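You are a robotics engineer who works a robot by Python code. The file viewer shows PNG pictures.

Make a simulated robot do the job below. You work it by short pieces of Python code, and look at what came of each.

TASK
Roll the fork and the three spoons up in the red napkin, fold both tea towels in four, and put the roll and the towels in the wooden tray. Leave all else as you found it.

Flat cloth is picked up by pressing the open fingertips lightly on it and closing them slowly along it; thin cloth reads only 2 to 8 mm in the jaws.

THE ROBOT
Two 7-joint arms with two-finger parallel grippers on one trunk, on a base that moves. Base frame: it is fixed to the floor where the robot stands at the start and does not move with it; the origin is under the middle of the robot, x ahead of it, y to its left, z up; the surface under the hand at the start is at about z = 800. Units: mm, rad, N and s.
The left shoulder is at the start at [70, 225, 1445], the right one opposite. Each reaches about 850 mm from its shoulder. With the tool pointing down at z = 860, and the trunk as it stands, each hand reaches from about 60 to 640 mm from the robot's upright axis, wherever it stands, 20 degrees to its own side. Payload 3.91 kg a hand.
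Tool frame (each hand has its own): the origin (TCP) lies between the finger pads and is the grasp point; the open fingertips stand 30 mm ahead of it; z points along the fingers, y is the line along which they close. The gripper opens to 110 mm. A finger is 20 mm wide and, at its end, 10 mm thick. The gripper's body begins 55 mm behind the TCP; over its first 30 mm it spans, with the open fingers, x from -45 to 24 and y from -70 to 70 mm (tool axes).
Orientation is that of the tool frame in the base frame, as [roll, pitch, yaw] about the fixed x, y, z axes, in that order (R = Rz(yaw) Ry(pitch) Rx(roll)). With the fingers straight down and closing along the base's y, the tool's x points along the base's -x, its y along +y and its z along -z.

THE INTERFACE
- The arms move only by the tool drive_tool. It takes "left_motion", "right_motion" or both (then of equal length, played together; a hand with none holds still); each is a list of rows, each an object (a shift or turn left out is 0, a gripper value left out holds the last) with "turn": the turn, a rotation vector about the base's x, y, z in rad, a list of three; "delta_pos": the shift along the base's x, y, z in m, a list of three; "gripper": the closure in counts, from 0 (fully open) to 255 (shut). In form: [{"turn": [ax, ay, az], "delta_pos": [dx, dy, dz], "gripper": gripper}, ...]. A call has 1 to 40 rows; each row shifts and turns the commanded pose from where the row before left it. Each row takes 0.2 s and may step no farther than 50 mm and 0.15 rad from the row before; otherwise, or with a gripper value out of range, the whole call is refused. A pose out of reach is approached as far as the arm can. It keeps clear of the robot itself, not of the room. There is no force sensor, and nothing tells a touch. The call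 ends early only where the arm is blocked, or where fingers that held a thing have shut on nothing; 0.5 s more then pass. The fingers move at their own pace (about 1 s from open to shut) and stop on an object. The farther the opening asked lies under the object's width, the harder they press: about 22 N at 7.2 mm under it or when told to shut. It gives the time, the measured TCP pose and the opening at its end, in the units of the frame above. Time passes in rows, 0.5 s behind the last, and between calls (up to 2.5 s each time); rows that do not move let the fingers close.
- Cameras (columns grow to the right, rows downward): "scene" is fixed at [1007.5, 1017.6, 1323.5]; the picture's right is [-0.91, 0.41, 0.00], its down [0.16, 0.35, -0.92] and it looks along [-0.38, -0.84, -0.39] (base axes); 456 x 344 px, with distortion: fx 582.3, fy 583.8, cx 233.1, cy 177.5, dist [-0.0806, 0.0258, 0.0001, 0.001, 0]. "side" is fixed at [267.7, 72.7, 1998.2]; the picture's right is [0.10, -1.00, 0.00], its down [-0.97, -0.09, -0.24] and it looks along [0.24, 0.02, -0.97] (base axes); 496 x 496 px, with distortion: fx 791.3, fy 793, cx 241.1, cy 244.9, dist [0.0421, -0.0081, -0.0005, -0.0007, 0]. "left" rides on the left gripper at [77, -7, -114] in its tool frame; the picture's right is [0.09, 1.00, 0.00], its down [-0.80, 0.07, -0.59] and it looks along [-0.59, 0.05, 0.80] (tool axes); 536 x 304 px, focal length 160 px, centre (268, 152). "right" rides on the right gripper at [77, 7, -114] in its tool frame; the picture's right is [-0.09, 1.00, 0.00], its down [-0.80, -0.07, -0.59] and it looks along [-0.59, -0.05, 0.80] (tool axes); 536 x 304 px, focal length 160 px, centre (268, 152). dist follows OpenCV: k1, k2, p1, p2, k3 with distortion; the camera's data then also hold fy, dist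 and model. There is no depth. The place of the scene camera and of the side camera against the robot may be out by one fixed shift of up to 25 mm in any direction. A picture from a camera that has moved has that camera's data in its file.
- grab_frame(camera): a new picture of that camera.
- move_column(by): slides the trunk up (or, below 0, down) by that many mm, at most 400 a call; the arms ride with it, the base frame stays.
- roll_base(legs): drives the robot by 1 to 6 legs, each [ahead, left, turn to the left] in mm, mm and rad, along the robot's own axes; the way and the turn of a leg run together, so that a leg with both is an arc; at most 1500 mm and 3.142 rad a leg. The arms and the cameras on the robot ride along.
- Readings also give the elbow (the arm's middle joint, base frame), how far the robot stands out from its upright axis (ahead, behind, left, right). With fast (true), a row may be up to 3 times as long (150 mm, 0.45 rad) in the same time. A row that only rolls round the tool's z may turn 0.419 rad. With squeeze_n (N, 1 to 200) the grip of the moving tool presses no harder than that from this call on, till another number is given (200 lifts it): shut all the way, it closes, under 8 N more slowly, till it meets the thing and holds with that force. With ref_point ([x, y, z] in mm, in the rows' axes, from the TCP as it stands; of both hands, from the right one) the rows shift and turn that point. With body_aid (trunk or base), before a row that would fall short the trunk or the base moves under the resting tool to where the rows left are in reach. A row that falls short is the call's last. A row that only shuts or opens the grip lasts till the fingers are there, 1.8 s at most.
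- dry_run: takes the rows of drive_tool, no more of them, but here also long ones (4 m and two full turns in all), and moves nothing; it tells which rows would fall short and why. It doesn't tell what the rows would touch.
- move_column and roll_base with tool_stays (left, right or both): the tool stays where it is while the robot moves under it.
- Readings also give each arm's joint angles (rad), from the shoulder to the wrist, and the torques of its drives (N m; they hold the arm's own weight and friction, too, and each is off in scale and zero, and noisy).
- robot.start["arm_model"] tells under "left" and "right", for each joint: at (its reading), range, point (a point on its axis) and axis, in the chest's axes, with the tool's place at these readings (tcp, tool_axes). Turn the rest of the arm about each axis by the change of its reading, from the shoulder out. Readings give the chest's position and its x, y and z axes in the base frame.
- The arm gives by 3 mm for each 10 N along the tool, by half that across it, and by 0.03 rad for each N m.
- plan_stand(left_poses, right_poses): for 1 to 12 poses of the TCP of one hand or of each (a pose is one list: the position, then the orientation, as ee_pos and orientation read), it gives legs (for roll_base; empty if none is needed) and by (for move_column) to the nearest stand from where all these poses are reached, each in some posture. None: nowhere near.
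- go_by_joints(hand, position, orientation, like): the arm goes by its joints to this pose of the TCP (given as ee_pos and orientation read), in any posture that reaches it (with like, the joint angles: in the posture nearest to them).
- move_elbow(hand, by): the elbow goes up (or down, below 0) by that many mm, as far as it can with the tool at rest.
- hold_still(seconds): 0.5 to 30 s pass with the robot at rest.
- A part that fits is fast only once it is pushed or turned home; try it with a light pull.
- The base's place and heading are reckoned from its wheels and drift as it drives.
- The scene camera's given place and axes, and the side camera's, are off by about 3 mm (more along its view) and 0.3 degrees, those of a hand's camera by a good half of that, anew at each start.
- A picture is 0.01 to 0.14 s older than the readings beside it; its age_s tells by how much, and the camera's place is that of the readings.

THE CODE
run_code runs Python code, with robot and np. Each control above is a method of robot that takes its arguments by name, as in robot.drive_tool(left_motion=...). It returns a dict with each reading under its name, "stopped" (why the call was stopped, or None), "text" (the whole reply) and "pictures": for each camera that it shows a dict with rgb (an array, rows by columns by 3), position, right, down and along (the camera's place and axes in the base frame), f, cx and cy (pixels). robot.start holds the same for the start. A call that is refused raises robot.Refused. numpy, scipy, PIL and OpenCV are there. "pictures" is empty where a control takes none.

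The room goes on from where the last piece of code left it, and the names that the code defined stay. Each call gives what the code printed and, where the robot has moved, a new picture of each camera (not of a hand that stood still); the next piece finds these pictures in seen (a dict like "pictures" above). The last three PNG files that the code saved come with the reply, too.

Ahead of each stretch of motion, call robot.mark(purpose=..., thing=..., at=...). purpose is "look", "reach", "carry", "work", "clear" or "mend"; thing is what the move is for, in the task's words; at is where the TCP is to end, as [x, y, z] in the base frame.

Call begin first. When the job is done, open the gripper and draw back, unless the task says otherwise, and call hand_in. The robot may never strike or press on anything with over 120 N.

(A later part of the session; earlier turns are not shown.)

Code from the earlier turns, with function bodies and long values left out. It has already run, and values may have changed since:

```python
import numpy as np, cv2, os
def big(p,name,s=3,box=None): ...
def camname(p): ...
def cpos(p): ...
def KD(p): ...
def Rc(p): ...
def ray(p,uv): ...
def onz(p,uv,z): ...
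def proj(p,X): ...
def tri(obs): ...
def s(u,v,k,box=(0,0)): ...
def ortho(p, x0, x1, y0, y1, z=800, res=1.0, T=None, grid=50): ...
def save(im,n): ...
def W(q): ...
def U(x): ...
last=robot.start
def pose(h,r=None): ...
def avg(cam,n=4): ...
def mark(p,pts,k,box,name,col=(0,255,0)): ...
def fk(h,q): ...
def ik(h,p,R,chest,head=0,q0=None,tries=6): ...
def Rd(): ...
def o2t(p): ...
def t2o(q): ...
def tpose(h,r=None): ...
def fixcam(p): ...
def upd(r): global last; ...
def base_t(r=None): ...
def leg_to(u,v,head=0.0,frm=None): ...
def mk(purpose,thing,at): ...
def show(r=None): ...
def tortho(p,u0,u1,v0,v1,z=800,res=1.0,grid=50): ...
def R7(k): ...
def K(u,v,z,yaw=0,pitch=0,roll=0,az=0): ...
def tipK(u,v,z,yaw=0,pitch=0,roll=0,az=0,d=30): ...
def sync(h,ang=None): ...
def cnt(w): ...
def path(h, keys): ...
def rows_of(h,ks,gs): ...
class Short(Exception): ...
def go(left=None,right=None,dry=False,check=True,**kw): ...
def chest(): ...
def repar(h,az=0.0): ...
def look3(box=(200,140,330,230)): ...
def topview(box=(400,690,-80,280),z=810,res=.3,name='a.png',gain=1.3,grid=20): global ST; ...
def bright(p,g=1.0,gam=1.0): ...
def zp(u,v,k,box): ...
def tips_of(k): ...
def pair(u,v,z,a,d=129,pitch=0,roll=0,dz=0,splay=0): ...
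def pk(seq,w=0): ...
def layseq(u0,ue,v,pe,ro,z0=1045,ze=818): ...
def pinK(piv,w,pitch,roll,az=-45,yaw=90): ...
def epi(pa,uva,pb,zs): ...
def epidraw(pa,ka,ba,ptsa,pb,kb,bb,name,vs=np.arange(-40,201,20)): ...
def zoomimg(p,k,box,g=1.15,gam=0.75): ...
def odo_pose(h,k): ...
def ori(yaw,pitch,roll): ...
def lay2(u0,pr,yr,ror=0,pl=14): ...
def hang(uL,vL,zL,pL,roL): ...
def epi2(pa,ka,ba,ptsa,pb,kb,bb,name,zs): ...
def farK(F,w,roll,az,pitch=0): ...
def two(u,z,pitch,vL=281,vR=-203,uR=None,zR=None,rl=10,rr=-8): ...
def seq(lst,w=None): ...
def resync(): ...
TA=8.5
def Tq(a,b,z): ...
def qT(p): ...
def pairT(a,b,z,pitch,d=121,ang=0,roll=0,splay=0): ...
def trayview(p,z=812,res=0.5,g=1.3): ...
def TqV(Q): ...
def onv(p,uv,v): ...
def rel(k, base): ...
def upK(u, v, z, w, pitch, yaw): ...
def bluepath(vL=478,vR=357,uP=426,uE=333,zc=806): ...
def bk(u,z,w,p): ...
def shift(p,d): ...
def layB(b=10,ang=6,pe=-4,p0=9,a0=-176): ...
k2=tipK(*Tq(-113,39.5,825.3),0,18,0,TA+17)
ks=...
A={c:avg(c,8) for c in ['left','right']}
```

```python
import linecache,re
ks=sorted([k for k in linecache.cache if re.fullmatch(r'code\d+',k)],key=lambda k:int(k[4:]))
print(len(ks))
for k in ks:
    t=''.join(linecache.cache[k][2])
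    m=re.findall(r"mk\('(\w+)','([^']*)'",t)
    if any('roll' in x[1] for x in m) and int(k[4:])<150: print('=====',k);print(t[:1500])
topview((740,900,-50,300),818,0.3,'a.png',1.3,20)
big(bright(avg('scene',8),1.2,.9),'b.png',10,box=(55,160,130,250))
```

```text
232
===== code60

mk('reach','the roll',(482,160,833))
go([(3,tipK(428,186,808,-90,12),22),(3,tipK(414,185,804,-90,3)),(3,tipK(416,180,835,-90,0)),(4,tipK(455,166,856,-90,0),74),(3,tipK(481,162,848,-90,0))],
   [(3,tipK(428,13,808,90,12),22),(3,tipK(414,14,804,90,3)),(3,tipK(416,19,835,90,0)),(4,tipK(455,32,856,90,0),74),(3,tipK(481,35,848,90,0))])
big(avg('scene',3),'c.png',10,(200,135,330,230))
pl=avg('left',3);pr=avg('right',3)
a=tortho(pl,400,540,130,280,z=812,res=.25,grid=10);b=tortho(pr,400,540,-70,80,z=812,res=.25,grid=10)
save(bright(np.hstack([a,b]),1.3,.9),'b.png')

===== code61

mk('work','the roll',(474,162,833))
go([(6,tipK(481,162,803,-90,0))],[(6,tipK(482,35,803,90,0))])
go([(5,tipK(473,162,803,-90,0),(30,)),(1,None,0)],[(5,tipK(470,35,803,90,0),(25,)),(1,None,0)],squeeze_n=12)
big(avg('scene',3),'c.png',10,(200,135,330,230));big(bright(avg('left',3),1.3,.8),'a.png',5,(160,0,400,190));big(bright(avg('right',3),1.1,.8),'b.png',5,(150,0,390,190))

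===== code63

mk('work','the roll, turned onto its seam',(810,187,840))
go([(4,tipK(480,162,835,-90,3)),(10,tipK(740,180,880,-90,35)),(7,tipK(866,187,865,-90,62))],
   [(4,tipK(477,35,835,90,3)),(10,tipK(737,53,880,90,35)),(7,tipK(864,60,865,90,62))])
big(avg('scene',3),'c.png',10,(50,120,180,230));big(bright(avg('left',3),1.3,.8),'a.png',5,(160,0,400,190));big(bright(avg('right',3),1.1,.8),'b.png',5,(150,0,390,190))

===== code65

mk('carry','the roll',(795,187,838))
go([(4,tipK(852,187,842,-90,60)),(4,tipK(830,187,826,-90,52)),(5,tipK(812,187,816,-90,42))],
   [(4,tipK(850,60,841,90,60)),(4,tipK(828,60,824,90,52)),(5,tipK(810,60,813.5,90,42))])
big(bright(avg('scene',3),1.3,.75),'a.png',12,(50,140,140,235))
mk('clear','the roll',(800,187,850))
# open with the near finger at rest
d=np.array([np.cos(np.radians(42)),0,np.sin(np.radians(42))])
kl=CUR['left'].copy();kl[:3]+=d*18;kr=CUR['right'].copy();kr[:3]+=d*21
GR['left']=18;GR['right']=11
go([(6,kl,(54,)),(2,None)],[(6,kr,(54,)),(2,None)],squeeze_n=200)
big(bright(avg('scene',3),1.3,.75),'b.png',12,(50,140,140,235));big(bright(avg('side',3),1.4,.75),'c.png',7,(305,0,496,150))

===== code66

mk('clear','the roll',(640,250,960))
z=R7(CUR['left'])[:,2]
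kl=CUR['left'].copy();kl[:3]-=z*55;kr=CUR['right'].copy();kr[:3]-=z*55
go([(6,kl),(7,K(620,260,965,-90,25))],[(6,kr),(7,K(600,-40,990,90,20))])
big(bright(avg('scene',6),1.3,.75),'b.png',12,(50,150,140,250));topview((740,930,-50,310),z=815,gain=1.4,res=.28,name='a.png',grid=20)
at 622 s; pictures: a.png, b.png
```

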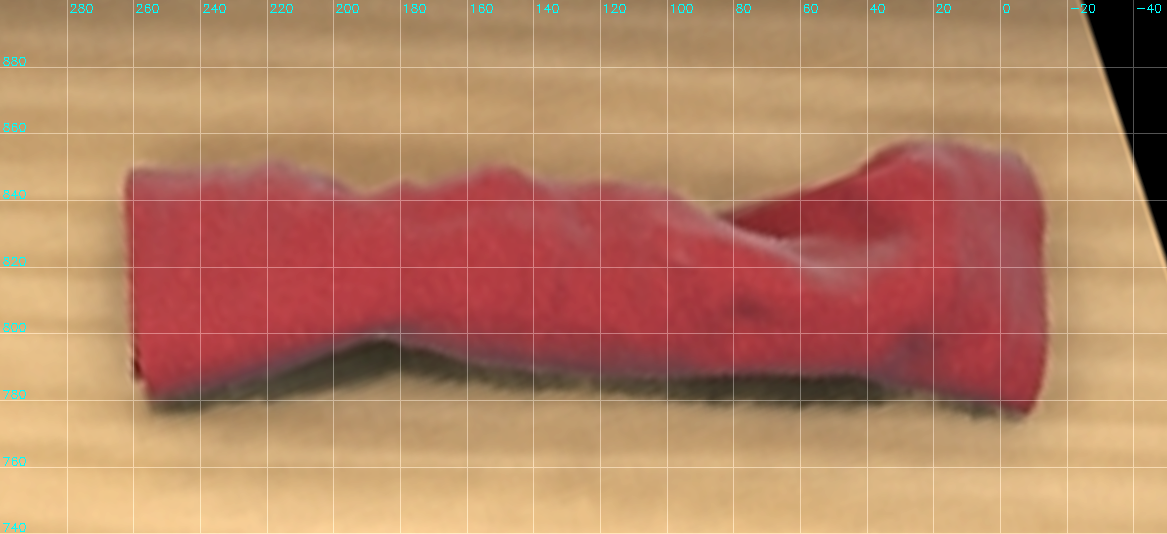

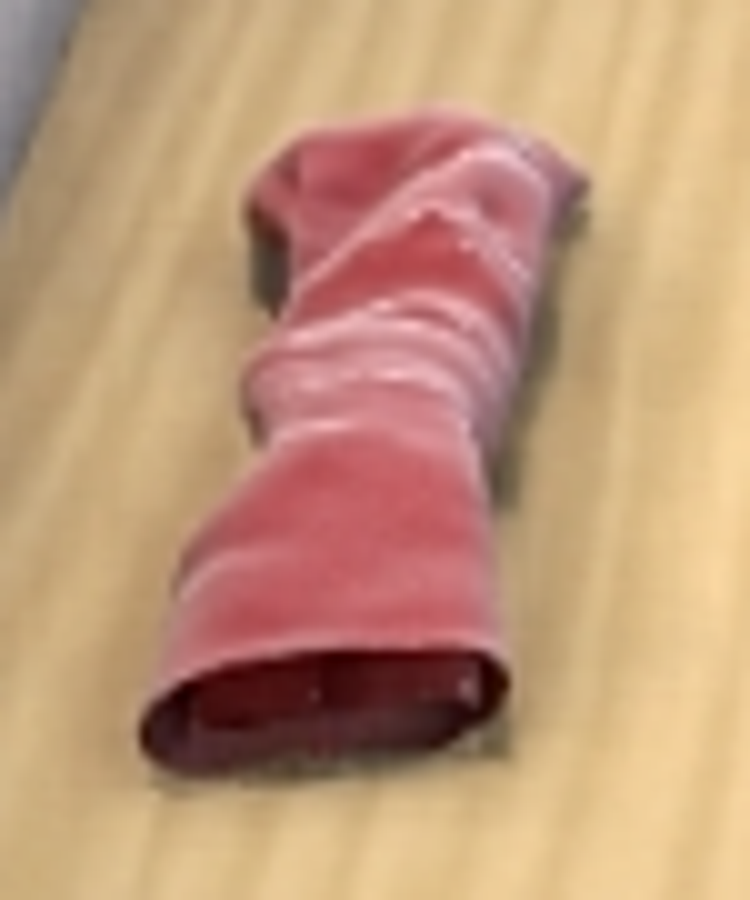

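```python
def rollK(u,v,z,az,pitch,rl,d=127):
    e=np.array([-np.sin(np.radians(az)),np.cos(np.radians(az))])*d/2
    return tipK(u+e[0],v+e[1],z,-90,pitch,rl,az),tipK(u-e[0],v-e[1],z,90,pitch,rl,az)
def emu(lst,zc):
    dz=last['chest position'][2]-zc;L=[];Rr=[]
    for n,kk,base in lst:
        for S,k in ((L,kk[0]),(Rr,kk[1])):
            q=rel(k,base);q[2]+=dz;S.append((n,q))
    return L,Rr
import io,contextlib
def dry(L,Rr):
    keys={'left':L,'right':Rr};args={}
    for h,k in keys.items():
        ks,gs=path(h,k);args[h+'_motion']=rows_of(h,ks,gs)
    return robot.dry_run(**args)['text']
bR=(132,123,0)
for zc in (1340,1290,1240):
    for p in (10,18,26):
        lst=[(6,rollK(800,123,870,0,p,0),bR),(3,rollK(821,123,805,0,p,0),bR),(3,rollK(800,123,870,0,p,0),bR),(4,rollK(640,123,890,0,p,0),bR)]
        print(zc,p,dry(*emu(lst,zc))[:330].replace('\n',' | '))
```

```text
1340 10 left hand would fall short: row 8, 9, 10 (row 8: the arm is stretched; short by 10.0 mm and 0.0 rad; another posture of the arm reaches the last pose; with body_aid the robot looks for a place from which the rows are in reach) | right hand would fall short: row 8, 9, 10 (row 8: the arm is stretched; short by 9.0 mm and 0.0 rad; an
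1340 18 every row is in reach
1340 26 every row is in reach
1290 10 every row is in reach
1290 18 every row is in reach
1290 26 every row is in reach
1240 10 every row is in reach
1240 18 every row is in reach
1240 26 every row is in reach
at 622 s; pictures: scene, side
```

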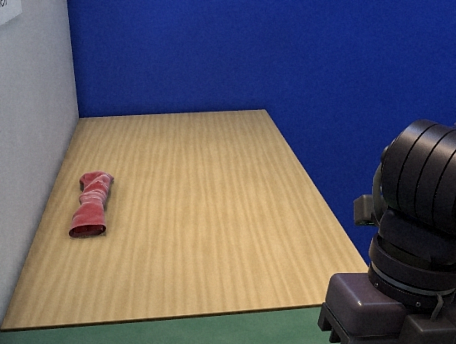

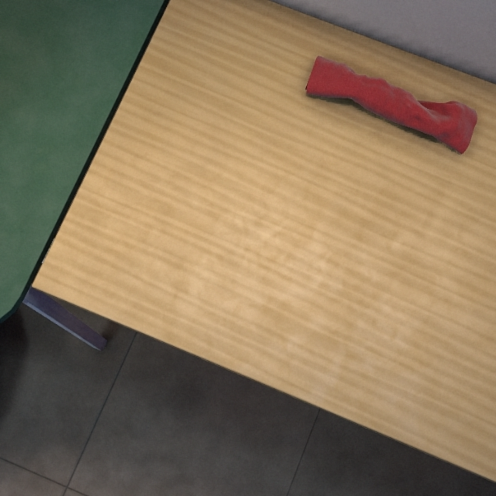

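```python
for zc in (1290,1240,1190):
  for u0 in (132,160):
    for p in (0,4):
        bR=(u0,123,0)
        lst=[(6,rollK(800,123,870,0,p+8,0),bR),(3,rollK(821,123,803,0,p,0),bR),(3,rollK(800,123,870,0,p+15,0),bR),(4,rollK(640,123,890,0,25,0),bR)]
        print(zc,u0,p,re.sub(r'; (another|with body|the last)[^)]*','',dry(*emu(lst,zc))).replace('\n',' | '))
```

```text
1290 132 0 left hand would fall short: row 8, 9, 10 (row 8: the arm is stretched; short by 15.0 mm and 0.035 rad) | right hand would fall short: row 8, 9, 10 (row 8: the arm is stretched; short by 12.0 mm and 0.017 rad)
1290 132 4 left hand would fall short: row 9 (row 9: the arm is stretched; short by 16.0 mm and 0.017 rad) | right hand would fall short: row 9 (row 9: the arm is stretched; short by 15.0 mm and 0.035 rad)
1290 160 0 every row is in reach
1290 160 4 every row is in reach
1240 132 0 left hand would fall short: row 9 (row 9: joint 4 at its end (1 is at the shoulder); short by 13.0 mm and 0.017 rad) | right hand would fall short: row 9 (row 9: the arm is stretched; short by 11.0 mm and 0.017 rad)
1240 132 4 every row is in reach
1240 160 0 every row is in reach
1240 160 4 every row is in reach
1190 132 0 every row is in reach
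1190 132 4 every row is in reach
1190 160 0 every row is in reach
1190 160 4 every row is in reach
at 622 s; pictures: scene, side
```

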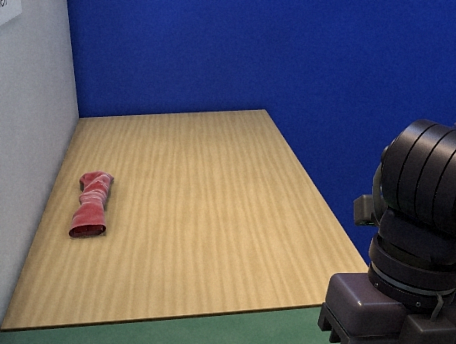

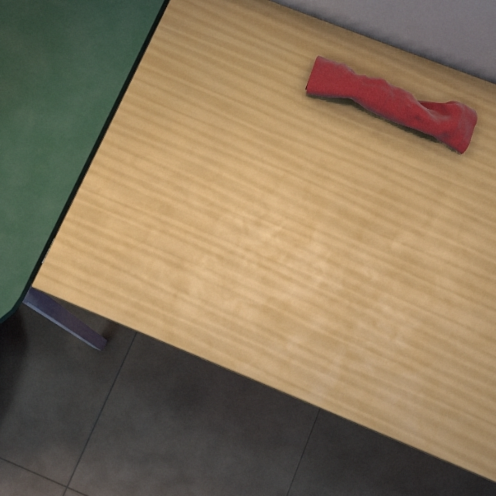

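```python
k=upK(337,364,804.9,108,50,90);R=R7(k)
cam=dict(position=W(k[:3]+R@np.array([77,7,-114.])),right=W(R@np.array([-.09,1,0])/np.hypot(.09,1)),down=W(R@np.array([-.8,-.07,-.59])),along=W(R@np.array([-.59,-.05,.8])),f=160,cx=268,cy=152,rgb=np.zeros((304,536,3),np.uint8))
for n,q in {'leg':(390,87),'green leg':(412,103),'shelf corner':(356,78),'shelf plinth':(364,10)}.items(): print(n,U(onz(cam,q,0)).round(0))
for zc in (1391,1350,1310):
  for u0 in (175,200,225):
    for p in (2,):
        bR=(u0,123,0)
        lst=[(6,rollK(800,123,870,0,p+8,0),bR),(3,rollK(821,123,803,0,p,0),bR),(3,rollK(800,123,870,0,p+15,0),bR),(4,rollK(680,123,890,0,25,0),bR)]
        print(zc,u0,p,re.sub(r'; (another|with body|the last)[^)]*','',dry(*emu(lst,zc))).replace('\n',' | '))
```

```text
leg [410. 517.   0.]
green leg [315. 567.   0.]
shelf corner [561. 496.   0.]
shelf plinth [589. 244.   0.]
1391 175 2 left hand would fall short: row 8, 9 (row 8: the arm is stretched; short by 15.0 mm and 0.035 rad) | right hand would fall short: row 8, 9 (row 8: the arm is stretched; short by 14.0 mm and 0.035 rad)
1391 200 2 left hand would fall short: row 9 (row 9: the arm is stretched; short by 10.0 mm and 0.017 rad) | right hand would fall short: row 9 (row 9: the arm is stretched; short by 9.0 mm and 0.017 rad)
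1391 225 2 every row is in reach
1350 175 2 left hand would fall short: row 9 (row 9: the arm is stretched; short by 10.0 mm and 0.017 rad) | right hand would fall short: row 9 (row 9: the arm is stretched; short by 9.0 mm and 0.017 rad)
1350 200 2 every row is in reach
1350 225 2 every row is in reach
1310 175 2 every row is in reach
1310 200 2 every row is in reach
1310 225 2 every row is in reach
at 622 s; pictures: scene, side
```

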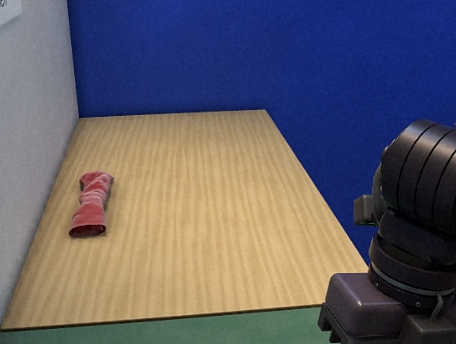

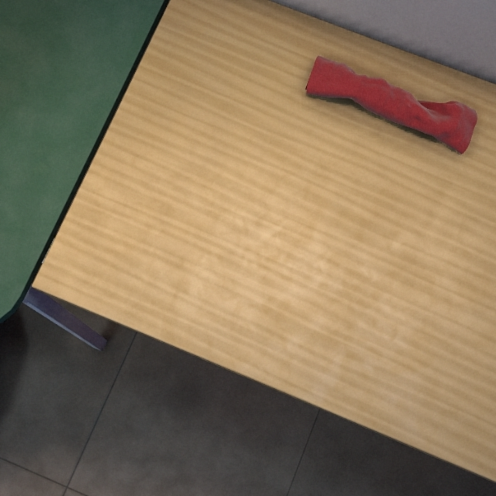

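```python
def rT(a,b,z,az,p,rl=0): return rollK(*Tq(a,b,z),TA+az,p,rl)
cl=lambda t:re.sub(r'; (another|with body|the last)[^)]*','',t).replace('\n',' | ')
bR=(185,123,0)
for sg in (-1,1):
 for ab,bb in ((-495,-110),(-495,-60),(-495,-160),(-540,-110)):
  for p in (20,):
    bT=np.r_[Tq(ab,bb,0)[:2],np.radians(TA)]
    lst=[(4,rollK(800,123,870,0,10,0),bR),(2,rollK(821,123,803,0,2,0),bR),(2,rollK(800,123,870,0,15,0),bR),(3,rollK(680,123,900,0,p,0),bR),
         (6,rT(0,-125,900,45*sg,p),bT),(6,rT(0,-140,890,90*sg,p),bT),(3,rT(0,-140,850,90*sg,p+5),bT),(3,rT(0,-115,812,90*sg,p+5),bT),(3,rT(0,-115+30*-sg,900,90*sg,p),bT)]
    print(sg,ab,bb,p,cl(dry(*emu(lst,1310))))
```

```text
-1 -495 -110 20 left hand would fall short: row 18, 19, 20, 21, 22, 23, 24, 32 (row 18: the arm would meet the robot's body; short by 12.0 mm and 0.192 rad) | right hand would fall short: row 16, 17, 18, 19, 20, 21, 22, 23, 24, 25, 26, 27, 28, 29, 30, 31, 32 (row 16: the arm would meet the robot's body; short by 5.0 mm and 0.175 rad)
-1 -495 -60 20 right hand would fall short: row 16, 17, 18, 19, 20, 21, 22, 23, 24, 25, 26, 27, 28, 29, 30, 31, 32 (row 16: the arm would meet the robot's body; short by 3.0 mm and 0.087 rad)
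-1 -495 -160 20 left hand would fall short: row 16, 17, 18, 19, 20, 21, 22, 23, 24, 25, 26, 27, 28, 29, 30, 31, 32 (row 16: the arm would meet the robot's body; short by 7.0 mm and 0.105 rad) | right hand would fall short: row 15, 16, 17, 18, 19, 20, 21, 22, 23, 24, 25, 26, 27, 28, 29, 30, 31, 32 (row 15: the arm would meet the robot's body; short by 4.0 mm and 0.035 rad; no clear posture reaches the last pose from here; it does with the base -71.0 mm ahead and 71.0 to the left and the trunk moved by -150.0)
-1 -540 -110 20 right hand would fall short: row 17, 18, 19, 20, 21, 22, 23, 24, 25, 26, 27, 28, 29, 30, 31, 32 (row 17: the arm would meet the robot's body; short by 3.0 mm and 0.192 rad; no clear posture reaches the last pose from here; it does with the base 0.0 mm ahead and 100.0 to the left; it does with the tool turned by [0.524, -0.07, 0.0] rad about the base axes)
1 -495 -110 20 left hand would fall short: row 16, 17, 18, 19, 20, 21, 22, 23, 24, 25, 26, 27, 28, 29, 30, 31, 32 (row 16: the arm would meet the robot's body; short by 9.0 mm and 0.175 rad) | right hand would fall short: row 16, 17, 18, 19, 20, 21, 22, 23, 24, 25, 26, 27, 28, 29, 30, 31, 32 (row 16: the arm would meet the robot's body; short by 4.0 mm and 0.07 rad)
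1 -495 -60 20 left hand would fall short: row 16, 17, 18, 19, 20, 21, 22, 23, 24, 25, 26, 27, 28, 29, 30, 31, 32 (row 16: the arm would meet the robot's body; short by 18.0 mm and 0.175 rad; no clear posture reaches the last pose from here; it does with the base -71.0 mm ahead and -71.0 to the left and the trunk moved by -150.0) | right hand would fall short: row 16, 17, 18, 19, 20, 21, 22, 23, 24, 25, 26, 27, 28, 29, 30, 31, 32 (row 16: the arm would meet the robot's body; short by 9.0 mm and 0.122 rad)
1 -495 -160 20 left hand would fall short: row 16, 17, 18, 19, 20, 21, 22, 23, 24, 25, 26, 27, 28, 29, 30, 31, 32 (row 16: the arm would meet the robot's body; short by 3.0 mm and 0.122 rad) | right hand would fall short: row 17, 18, 19, 20, 21, 22, 23, 24, 25, 26, 27, 28, 29, 30, 31, 32 (row 17: the arm would meet the robot's body; short by 13.0 mm and 0.175 rad)
1 -540 -110 20 left hand would fall short: row 17, 18, 19, 20, 21, 22, 23, 24, 25, 26, 27, 28, 29, 30, 31, 32 (row 17: the arm would meet the robot's body; short by 10.0 mm and 0.192 rad; no clear posture reaches the last pose from here; it does with the base -71.0 mm ahead and -71.0 to the left; it does with the tool turned by [-0.157, 0.192, 0.07] rad about the base axes)
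at 622 s; pictures: scene, side
```

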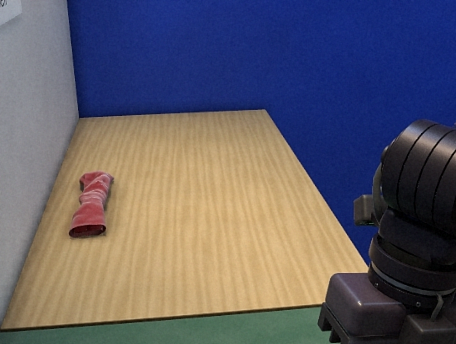

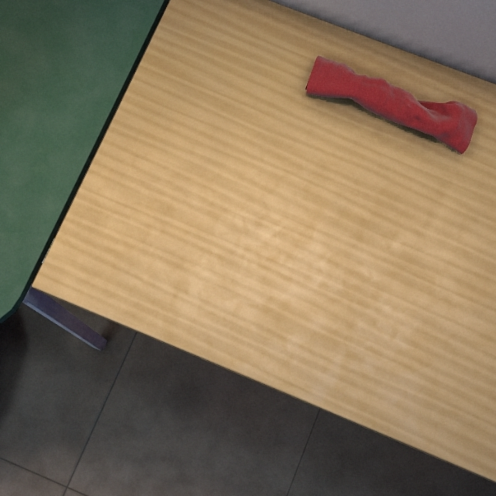

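```python
short=lambda t:re.sub(r'row (\d+)(, \d+)* \(row \d+:',r'r\1(',re.sub(r'; (another|with body|the last|no clear)[^)]*','',t).replace('\n',' | ').replace(' hand would fall short','').replace("the arm would meet the robot's body",'body'))
RC=Tq(0,-122,0)
for zc in (1310,1391):
 for hd,dist,lat in ((8.5,510,0),(8.5,510,70),(-12,520,0),(-12,520,50)):
  for p,rl in ((2,14),(14,14),(14,0),(24,10)):
    h=np.radians(hd);bT=np.r_[RC[0]-dist*np.cos(h)-lat*np.sin(h),RC[1]-dist*np.sin(h)+lat*np.cos(h),h]
    bR=(185 if zc<1350 else 230,123,0)
    lst=[(4,rollK(800,123,870,0,10,rl),bR),(2,rollK(821,123,803,0,2,rl),bR),(2,rollK(800,123,870,0,8,rl),bR),(3,rollK(bR[0]+510,123,900,0,p,rl),bR),
         (6,rT(0,-125,900,(-90+hd-8.5)/2,p,rl),bT),(6,rT(0,-140,890,-90,p,rl),bT),(3,rT(0,-140,850,-90,p,rl),bT),(3,rT(0,-115,812,-90,p,rl),bT),(3,rT(0,-115,900,-90,p,rl),bT)]
    print(zc,hd,dist,lat,p,rl,short(dry(*emu(lst,zc))))
```

```text
1310 8.5 510 0 2 14 right: r3( body; short by 42.0 mm and 0.07 rad)
1310 8.5 510 0 14 14 right: r3( body; short by 42.0 mm and 0.07 rad)
1310 8.5 510 0 14 0 left: r17( body; short by 8.0 mm and 0.157 rad) | right: r16( body; short by 3.0 mm and 0.087 rad)
1310 8.5 510 0 24 10 right: r32( joint 6 at its end (1 is at the shoulder); short by 4.0 mm and 0.0 rad)
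1310 8.5 510 70 2 14 right: r3( body; short by 42.0 mm and 0.07 rad)
1310 8.5 510 70 14 14 right: r3( body; short by 42.0 mm and 0.07 rad)
1310 8.5 510 70 14 0 left: r16( body; short by 19.0 mm and 0.175 rad) | right: r17( body; short by 5.0 mm and 0.157 rad)
1310 8.5 510 70 24 10 every row is in reach
1310 -12 520 0 2 14 right: r3( body; short by 42.0 mm and 0.07 rad)
1310 -12 520 0 14 14 right: r3( body; short by 42.0 mm and 0.07 rad)
1310 -12 520 0 14 0 left: r17( body; short by 4.0 mm and 0.052 rad) | right: r18( body; short by 5.0 mm and 0.122 rad)
1310 -12 520 0 24 10 every row is in reach
1310 -12 520 50 2 14 right: r3( body; short by 42.0 mm and 0.07 rad)
1310 -12 520 50 14 14 right: r3( body; short by 42.0 mm and 0.07 rad)
1310 -12 520 50 14 0 left: r16( body; short by 10.0 mm and 0.087 rad) | right: r18( body; short by 2.0 mm and 0.052 rad)
1310 -12 520 50 24 10 every row is in reach
1391 8.5 510 0 2 14 left: r6( the arm is stretched; short by 5.0 mm and 0.017 rad) | right: r11( body; short by 16.0 mm and 0.017 rad)
1391 8.5 510 0 14 14 left: r6( the arm is stretched; short by 5.0 mm and 0.017 rad)
1391 8.5 510 0 14 0 every row is in reach
1391 8.5 510 0 24 10 right: r29( body; short by 8.0 mm and 0.0 rad)
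1391 8.5 510 70 2 14 left: r6( the arm is stretched; short by 5.0 mm and 0.017 rad) | right: r11( body; short by 16.0 mm and 0.017 rad)
1391 8.5 510 70 14 14 left: r6( the arm is stretched; short by 5.0 mm and 0.017 rad)
1391 8.5 510 70 14 0 left: r26( body; short by 7.0 mm and 0.0 rad)
1391 8.5 510 70 24 10 every row is in reach
1391 -12 520 0 2 14 left: r6( the arm is stretched; short by 5.0 mm and 0.017 rad) | right: r11( body; short by 15.0 mm and 0.017 rad)
1391 -12 520 0 14 14 left: r6( the arm is stretched; short by 5.0 mm and 0.017 rad)
1391 -12 520 0 14 0 every row is in reach
1391 -12 520 0 24 10 every row is in reach
1391 -12 520 50 2 14 left: r6( the arm is stretched; short by 5.0 mm and 0.017 rad) | right: r11( body; short by 15.0 mm and 0.035 rad)
1391 -12 520 50 14 14 left: r6( the arm is stretched; short by 5.0 mm and 0.017 rad)
1391 -12 520 50 14 0 every row is in reach
1391 -12 520 50 24 10 every row is in reach
at 622 s; pictures: scene, side
```

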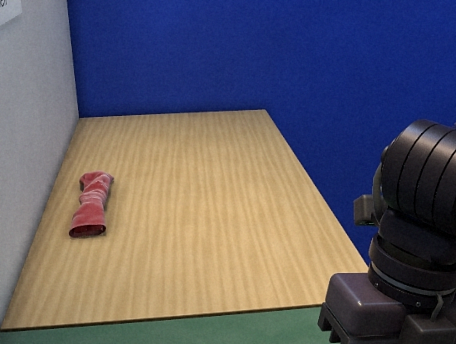

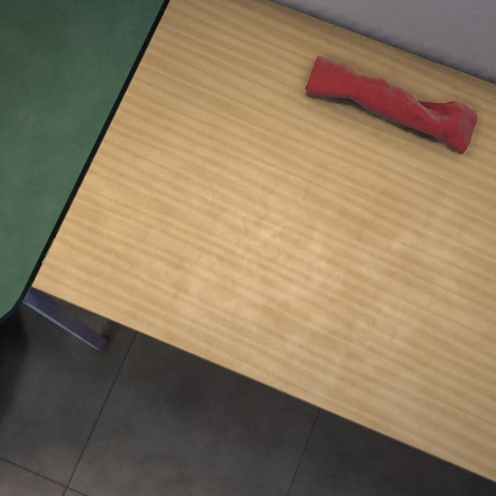

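```python
zc=1346;bR=(202,123,0)
for hd,dist,lat in ((0,515,50),(-12,520,0),(-12,520,50),(-20,520,0)):
  for p,rl in ((14,0),(24,0),(14,8),(24,8),(32,8)):
    h=np.radians(hd);bT=np.r_[RC[0]-dist*np.cos(h)-lat*np.sin(h),RC[1]-dist*np.sin(h)+lat*np.cos(h),h]
    lst=[(4,rollK(800,123,870,0,10,rl/2),bR),(2,rollK(821,123,803,0,2,rl),bR),(2,rollK(800,123,870,0,12,rl),bR),(3,rollK(bR[0]+510,123,900,0,p,rl),bR),
         (6,rT(0,-125,900,(-90+hd-8.5)/2,p,rl),bT),(6,rT(0,-140,890,-90,p,rl),bT),(3,rT(0,-140,850,-90,p,rl),bT),(3,rT(0,-115,812,-90,p,rl),bT),(3,rT(0,-105,900,-90,p,rl),bT)]
    print(hd,dist,lat,p,rl,bT[:2].round(),short(dry(*emu(lst,zc))))
```

```text
0 515 50 14 0 [ 20. 975.] right: r18( body; short by 4.0 mm and 0.122 rad)
0 515 50 24 0 [ 20. 975.] right: r17( body; short by 3.0 mm and 0.122 rad)
0 515 50 14 8 [ 20. 975.] every row is in reach
0 515 50 24 8 [ 20. 975.] every row is in reach
0 515 50 32 8 [ 20. 975.] every row is in reach
-12 520 0 14 0 [  26. 1033.] right: r18( body; short by 2.0 mm and 0.052 rad)
-12 520 0 24 0 [  26. 1033.] right: r18( body; short by 5.0 mm and 0.122 rad)
-12 520 0 14 8 [  26. 1033.] every row is in reach
-12 520 0 24 8 [  26. 1033.] every row is in reach
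-12 520 0 32 8 [  26. 1033.] every row is in reach
-12 520 50 14 0 [  37. 1082.] right: r19( body; short by 5.0 mm and 0.122 rad)
-12 520 50 24 0 [  37. 1082.] right: r18( body; short by 3.0 mm and 0.105 rad)
-12 520 50 14 8 [  37. 1082.] every row is in reach
-12 520 50 24 8 [  37. 1082.] every row is in reach
-12 520 50 32 8 [  37. 1082.] every row is in reach
-20 520 0 14 0 [  46. 1103.] right: r19( body; short by 2.0 mm and 0.052 rad)
-20 520 0 24 0 [  46. 1103.] right: r19( body; short by 5.0 mm and 0.122 rad)
-20 520 0 14 8 [  46. 1103.] every row is in reach
-20 520 0 24 8 [  46. 1103.] every row is in reach
-20 520 0 32 8 [  46. 1103.] every row is in reach
at 622 s; pictures: scene, side
```

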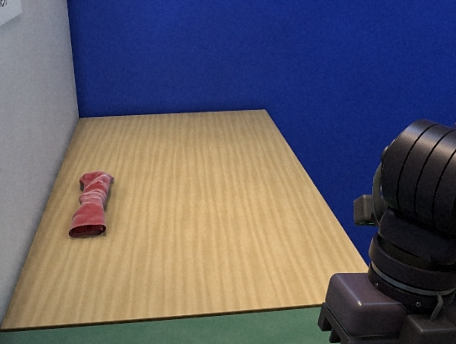

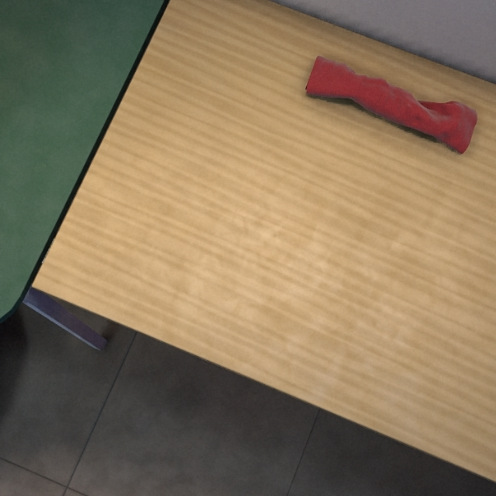

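```python
mk('reach','the roll',(821,60,833))
w1=(-45,430,0.0);w2=(202,123,0.0)
r=upd(robot.roll_base(legs=[leg_to(*w1),leg_to(*w2,frm=w1)]));print(r['stopped'])
r=upd(robot.move_column(by=-45));resync();show()
A={c:avg(c,6) for c in ['left','right','side','scene']}
big(bright(A['left'],1.3,.85),'a.png',2);big(bright(A['right'],1.1,.9),'b.png',2)
```

```text
None
left rot off [ 0.29 -0.01  0.01]
right rot off [-0.17 -0.23  0.1 ]
left [668.3 202.8 959.9] z [ 0.34 -0.   -0.94] y [0.88 0.35 0.32] w 44.4 q [ 0.04  0.18 -0.53  1.94 -0.08 -1.58 -0.59] tq [7.95, -1.8, 1.44, 6.77, 0.29, 0.43, -0.07]
right [692.3   7.2 946.6] z [ 0.17  0.   -0.98] y [-0.98 -0.01 -0.17] w 34.0 q [ 0.06 -0.01 -0.22  1.81 -0.25 -1.71 -1.1 ] tq [9.13, -1.89, -0.02, 11.09, 0.11, 0.21, -0.05]
t 628.8 base [216.11 122.75   0.01] chest z 1345.8
at 629 s; pictures: scene, right, left, side, a.png, b.png
```

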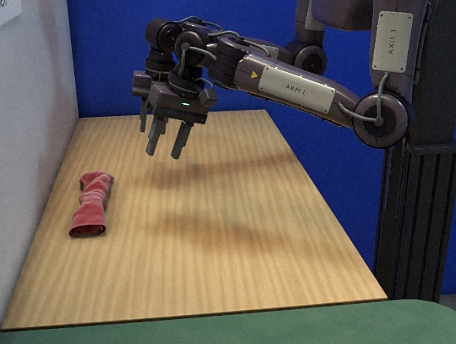

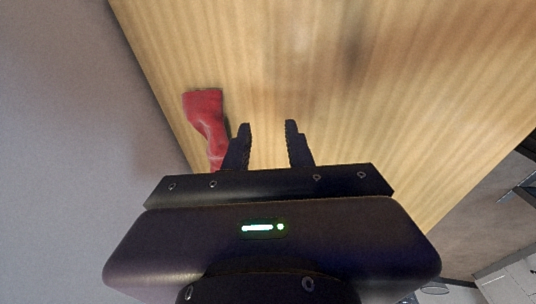

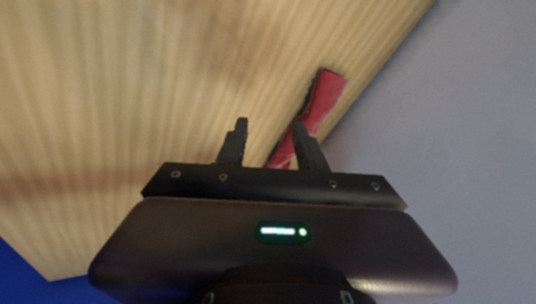

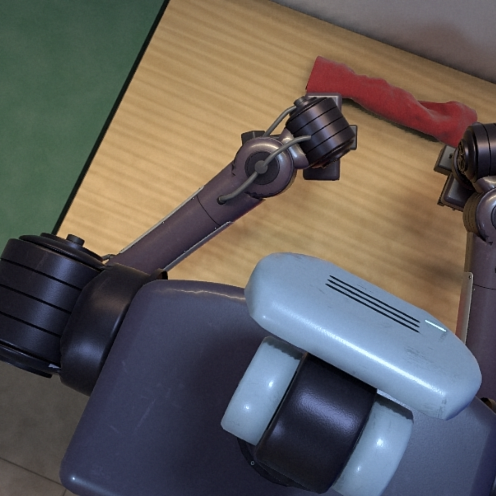

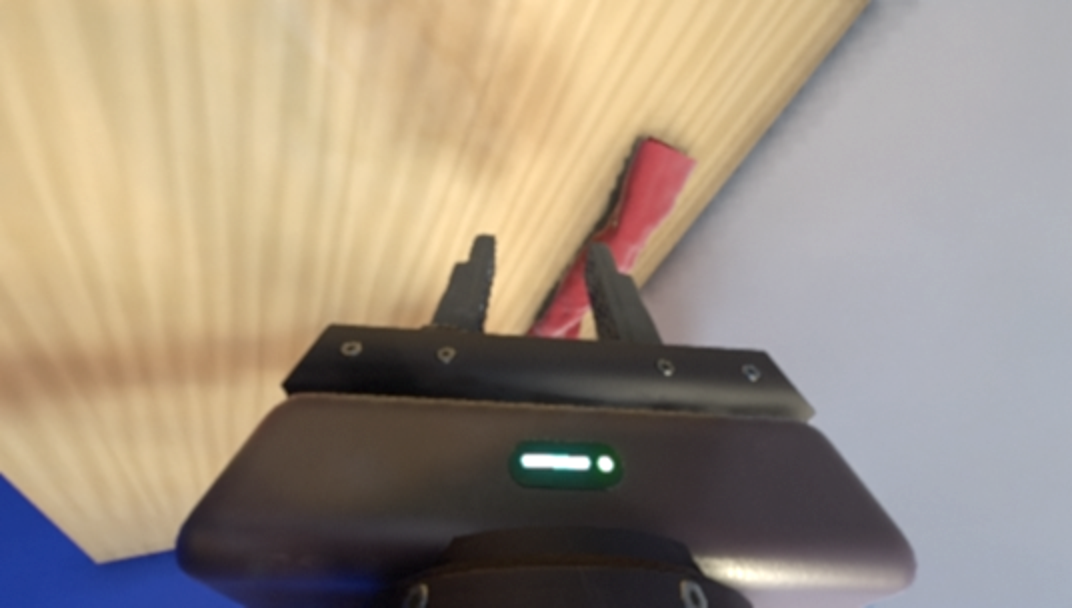

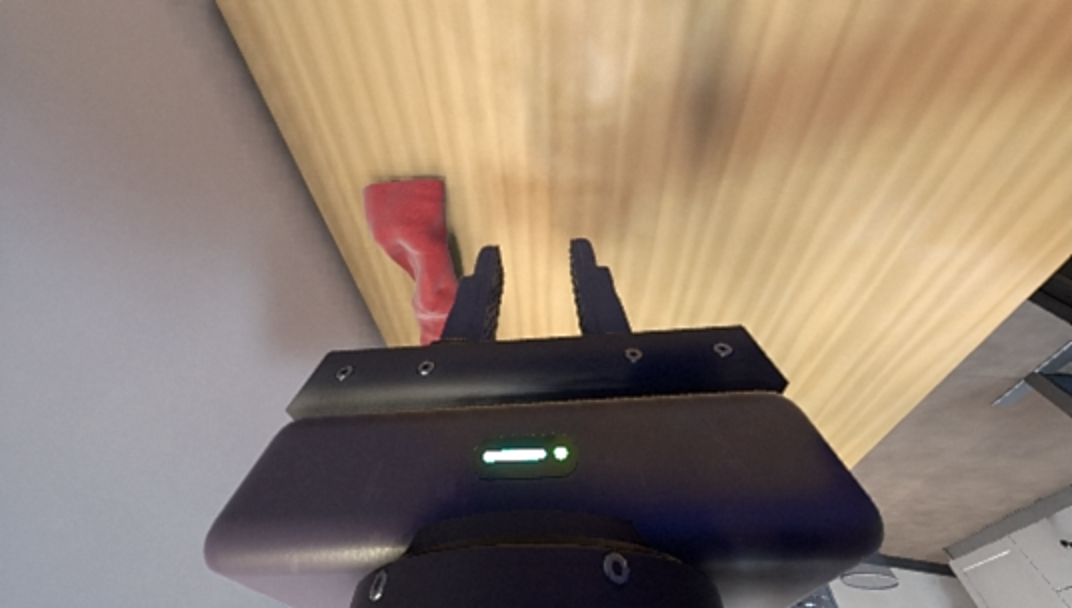

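```python
im=[tortho(A[c],740,940,-50,310,z=818,res=.4,grid=20) for c in('left','right','side')]
save(np.vstack([bright(i,1.2,.9) for i in im]),'a.png')
pl=fixcam(A['left']);pr=fixcam(A['right'])
print('wall',[U(onz(pl,s(*q,2),800)).round(0) for q in [(868,3),(640,290)]],[U(onz(pr,s(*q,2),800)).round(0) for q in [(218,2),(383,338)]])
```

```text
wall [array([930., 426., 800.]), array([933., 117., 800.])] [array([ 927., -123.,  800.]), array([931., 188., 800.])]
at 629 s; pictures: a.png
```

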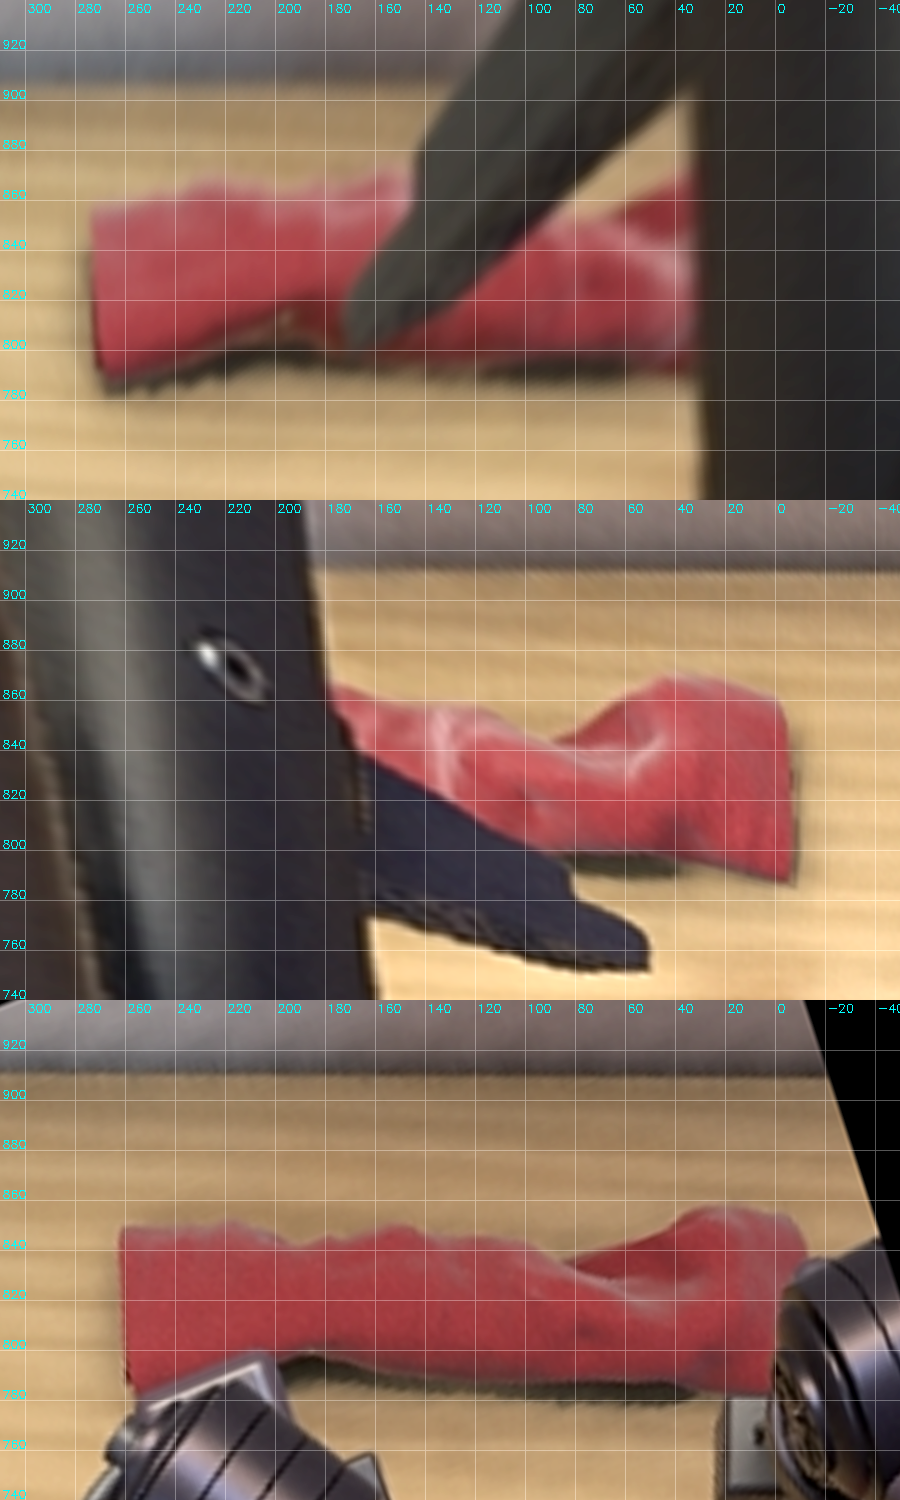

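```python
for h in('left','right'): repar(h,0.0)
hv=rollK(803,133,862,0,12,6)
mk('reach','the roll',rollK(826,133,803,0,2,8)[1][:3])
go([(8,hv[0],76)],[(8,hv[1],76)])
A={c:avg(c,10) for c in ['left','right','scene']}
big(bright(A['left'],1.3,.8),'a.png',7,box=(200,30,370,175));big(bright(A['right'],1.1,.8),'b.png',7,box=(170,30,340,175))
```

```text
left at [796.2 194.  890.3] err [-0.5  0.5 -0.9] rot [ 0.1 -0.1  0.1] w 76.2 q [ 0.48 -0.   -0.5   1.18 -0.26 -1.45 -0.87] tq [14.28, -3.2, 1.87, 7.56, 0.27, 0.11, -0.09]
right at [798.8  67.5 889.1] err [ 2.   1.1 -2.1] rot [-0.1  0.3  0.1] w 76.2 q [ 0.38 -0.1  -0.24  1.23 -0.21 -1.39 -1.08] tq [13.88, -3.26, 0.15, 12.51, 0.13, 0.24, -0.08]
at 632 s; pictures: scene, right, left, side, a.png, b.png
```

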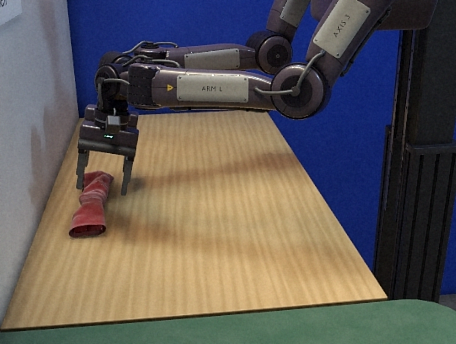

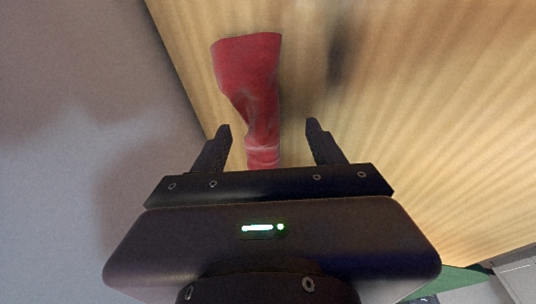

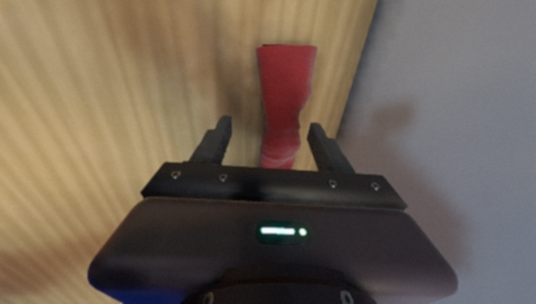

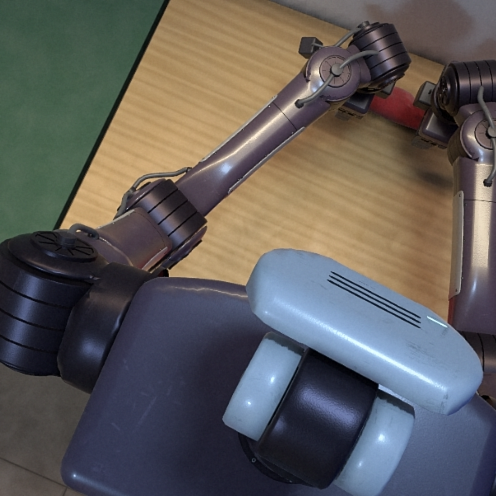

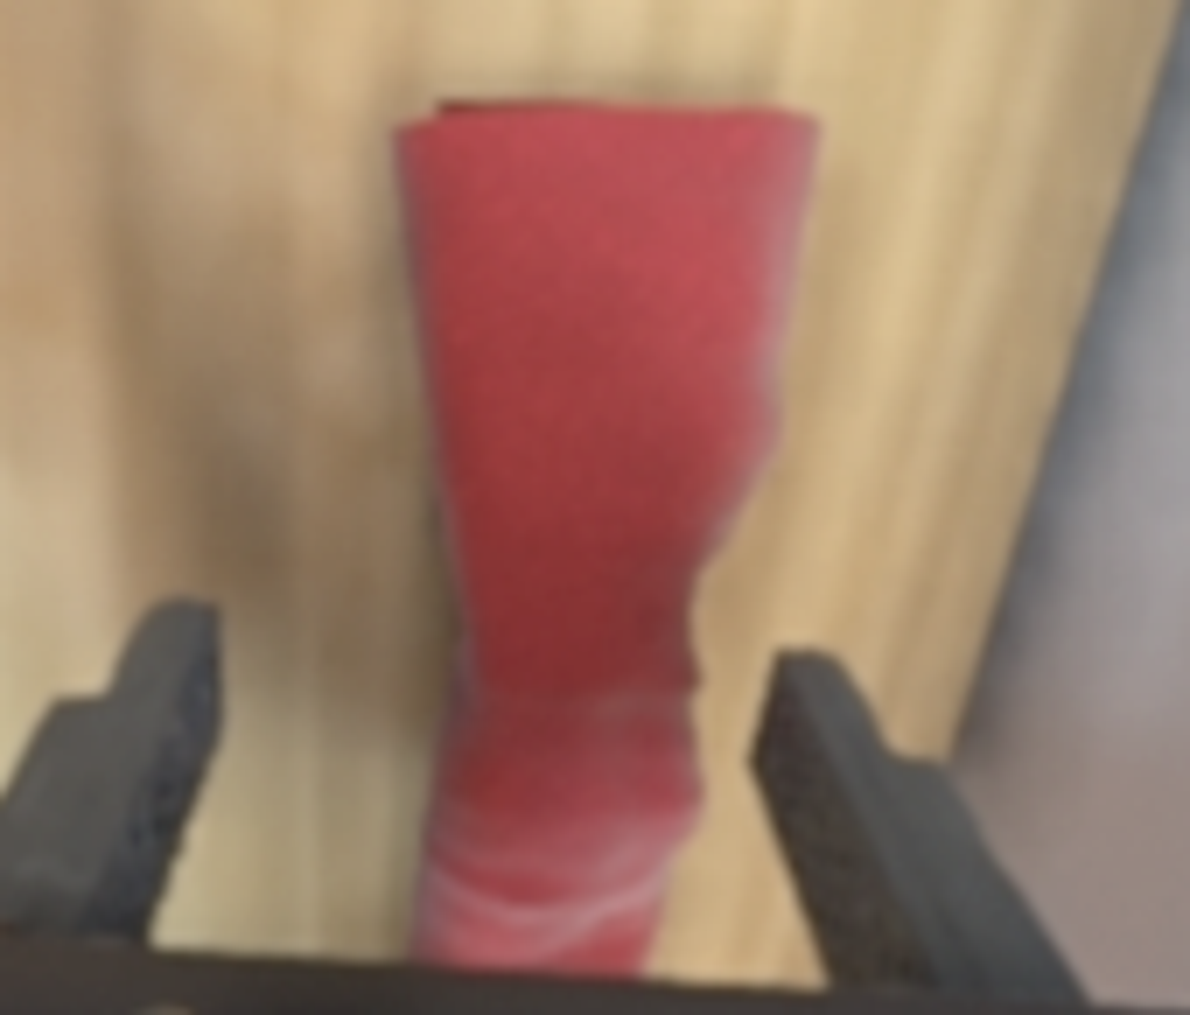

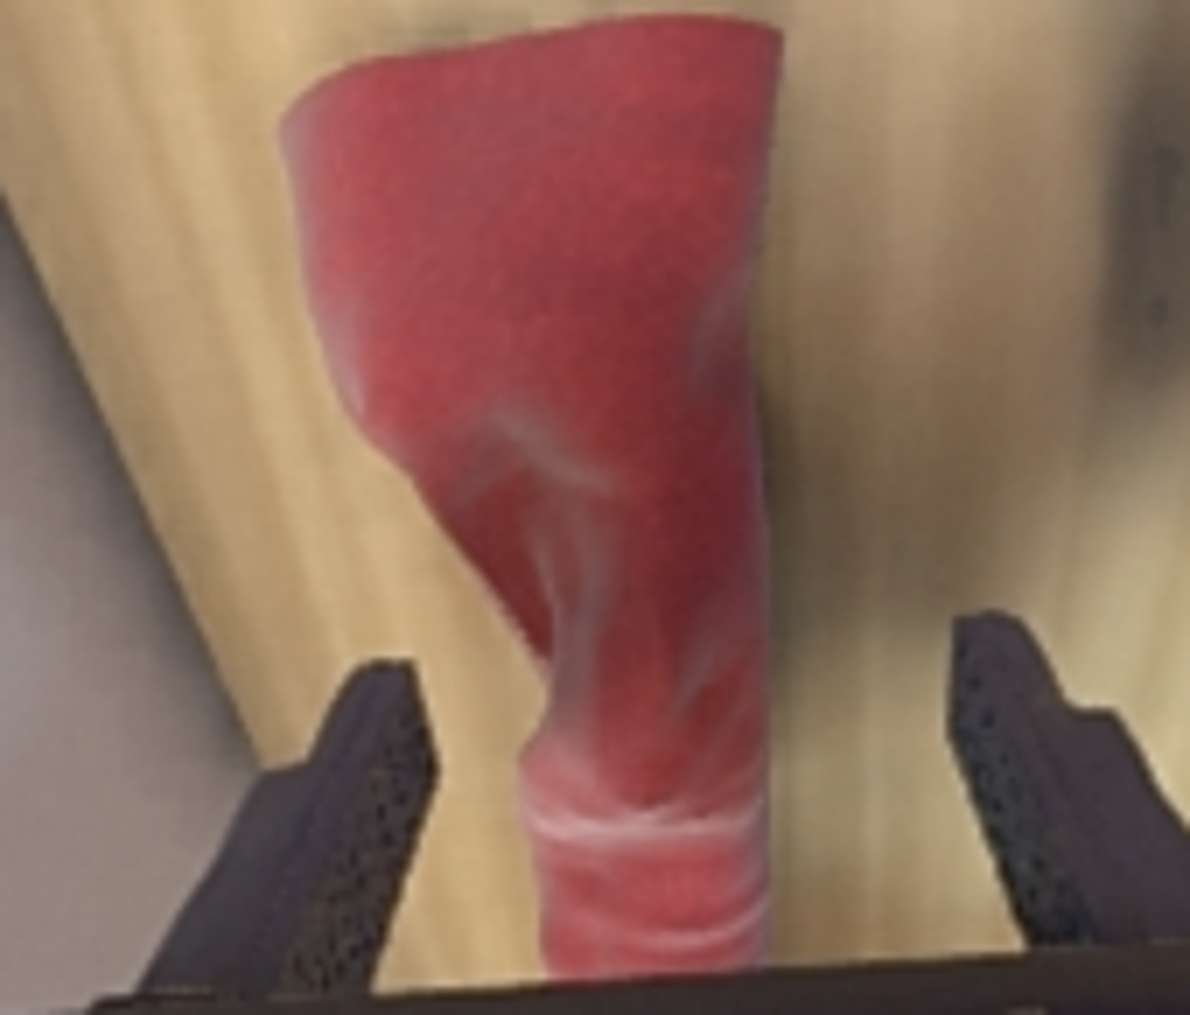

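```python
a=tortho(A['left'],770,890,130,290,z=812,res=.25,grid=10);b=tortho(A['right'],770,890,-20,140,z=812,res=.25,grid=10)
save(bright(np.hstack([a,b]),1.2,.85),'a.png')
big(bright(A['scene'],1.3,.8),'b.png',10,box=(55,140,145,250))
```

```text
at 632 s; pictures: a.png, b.png
```

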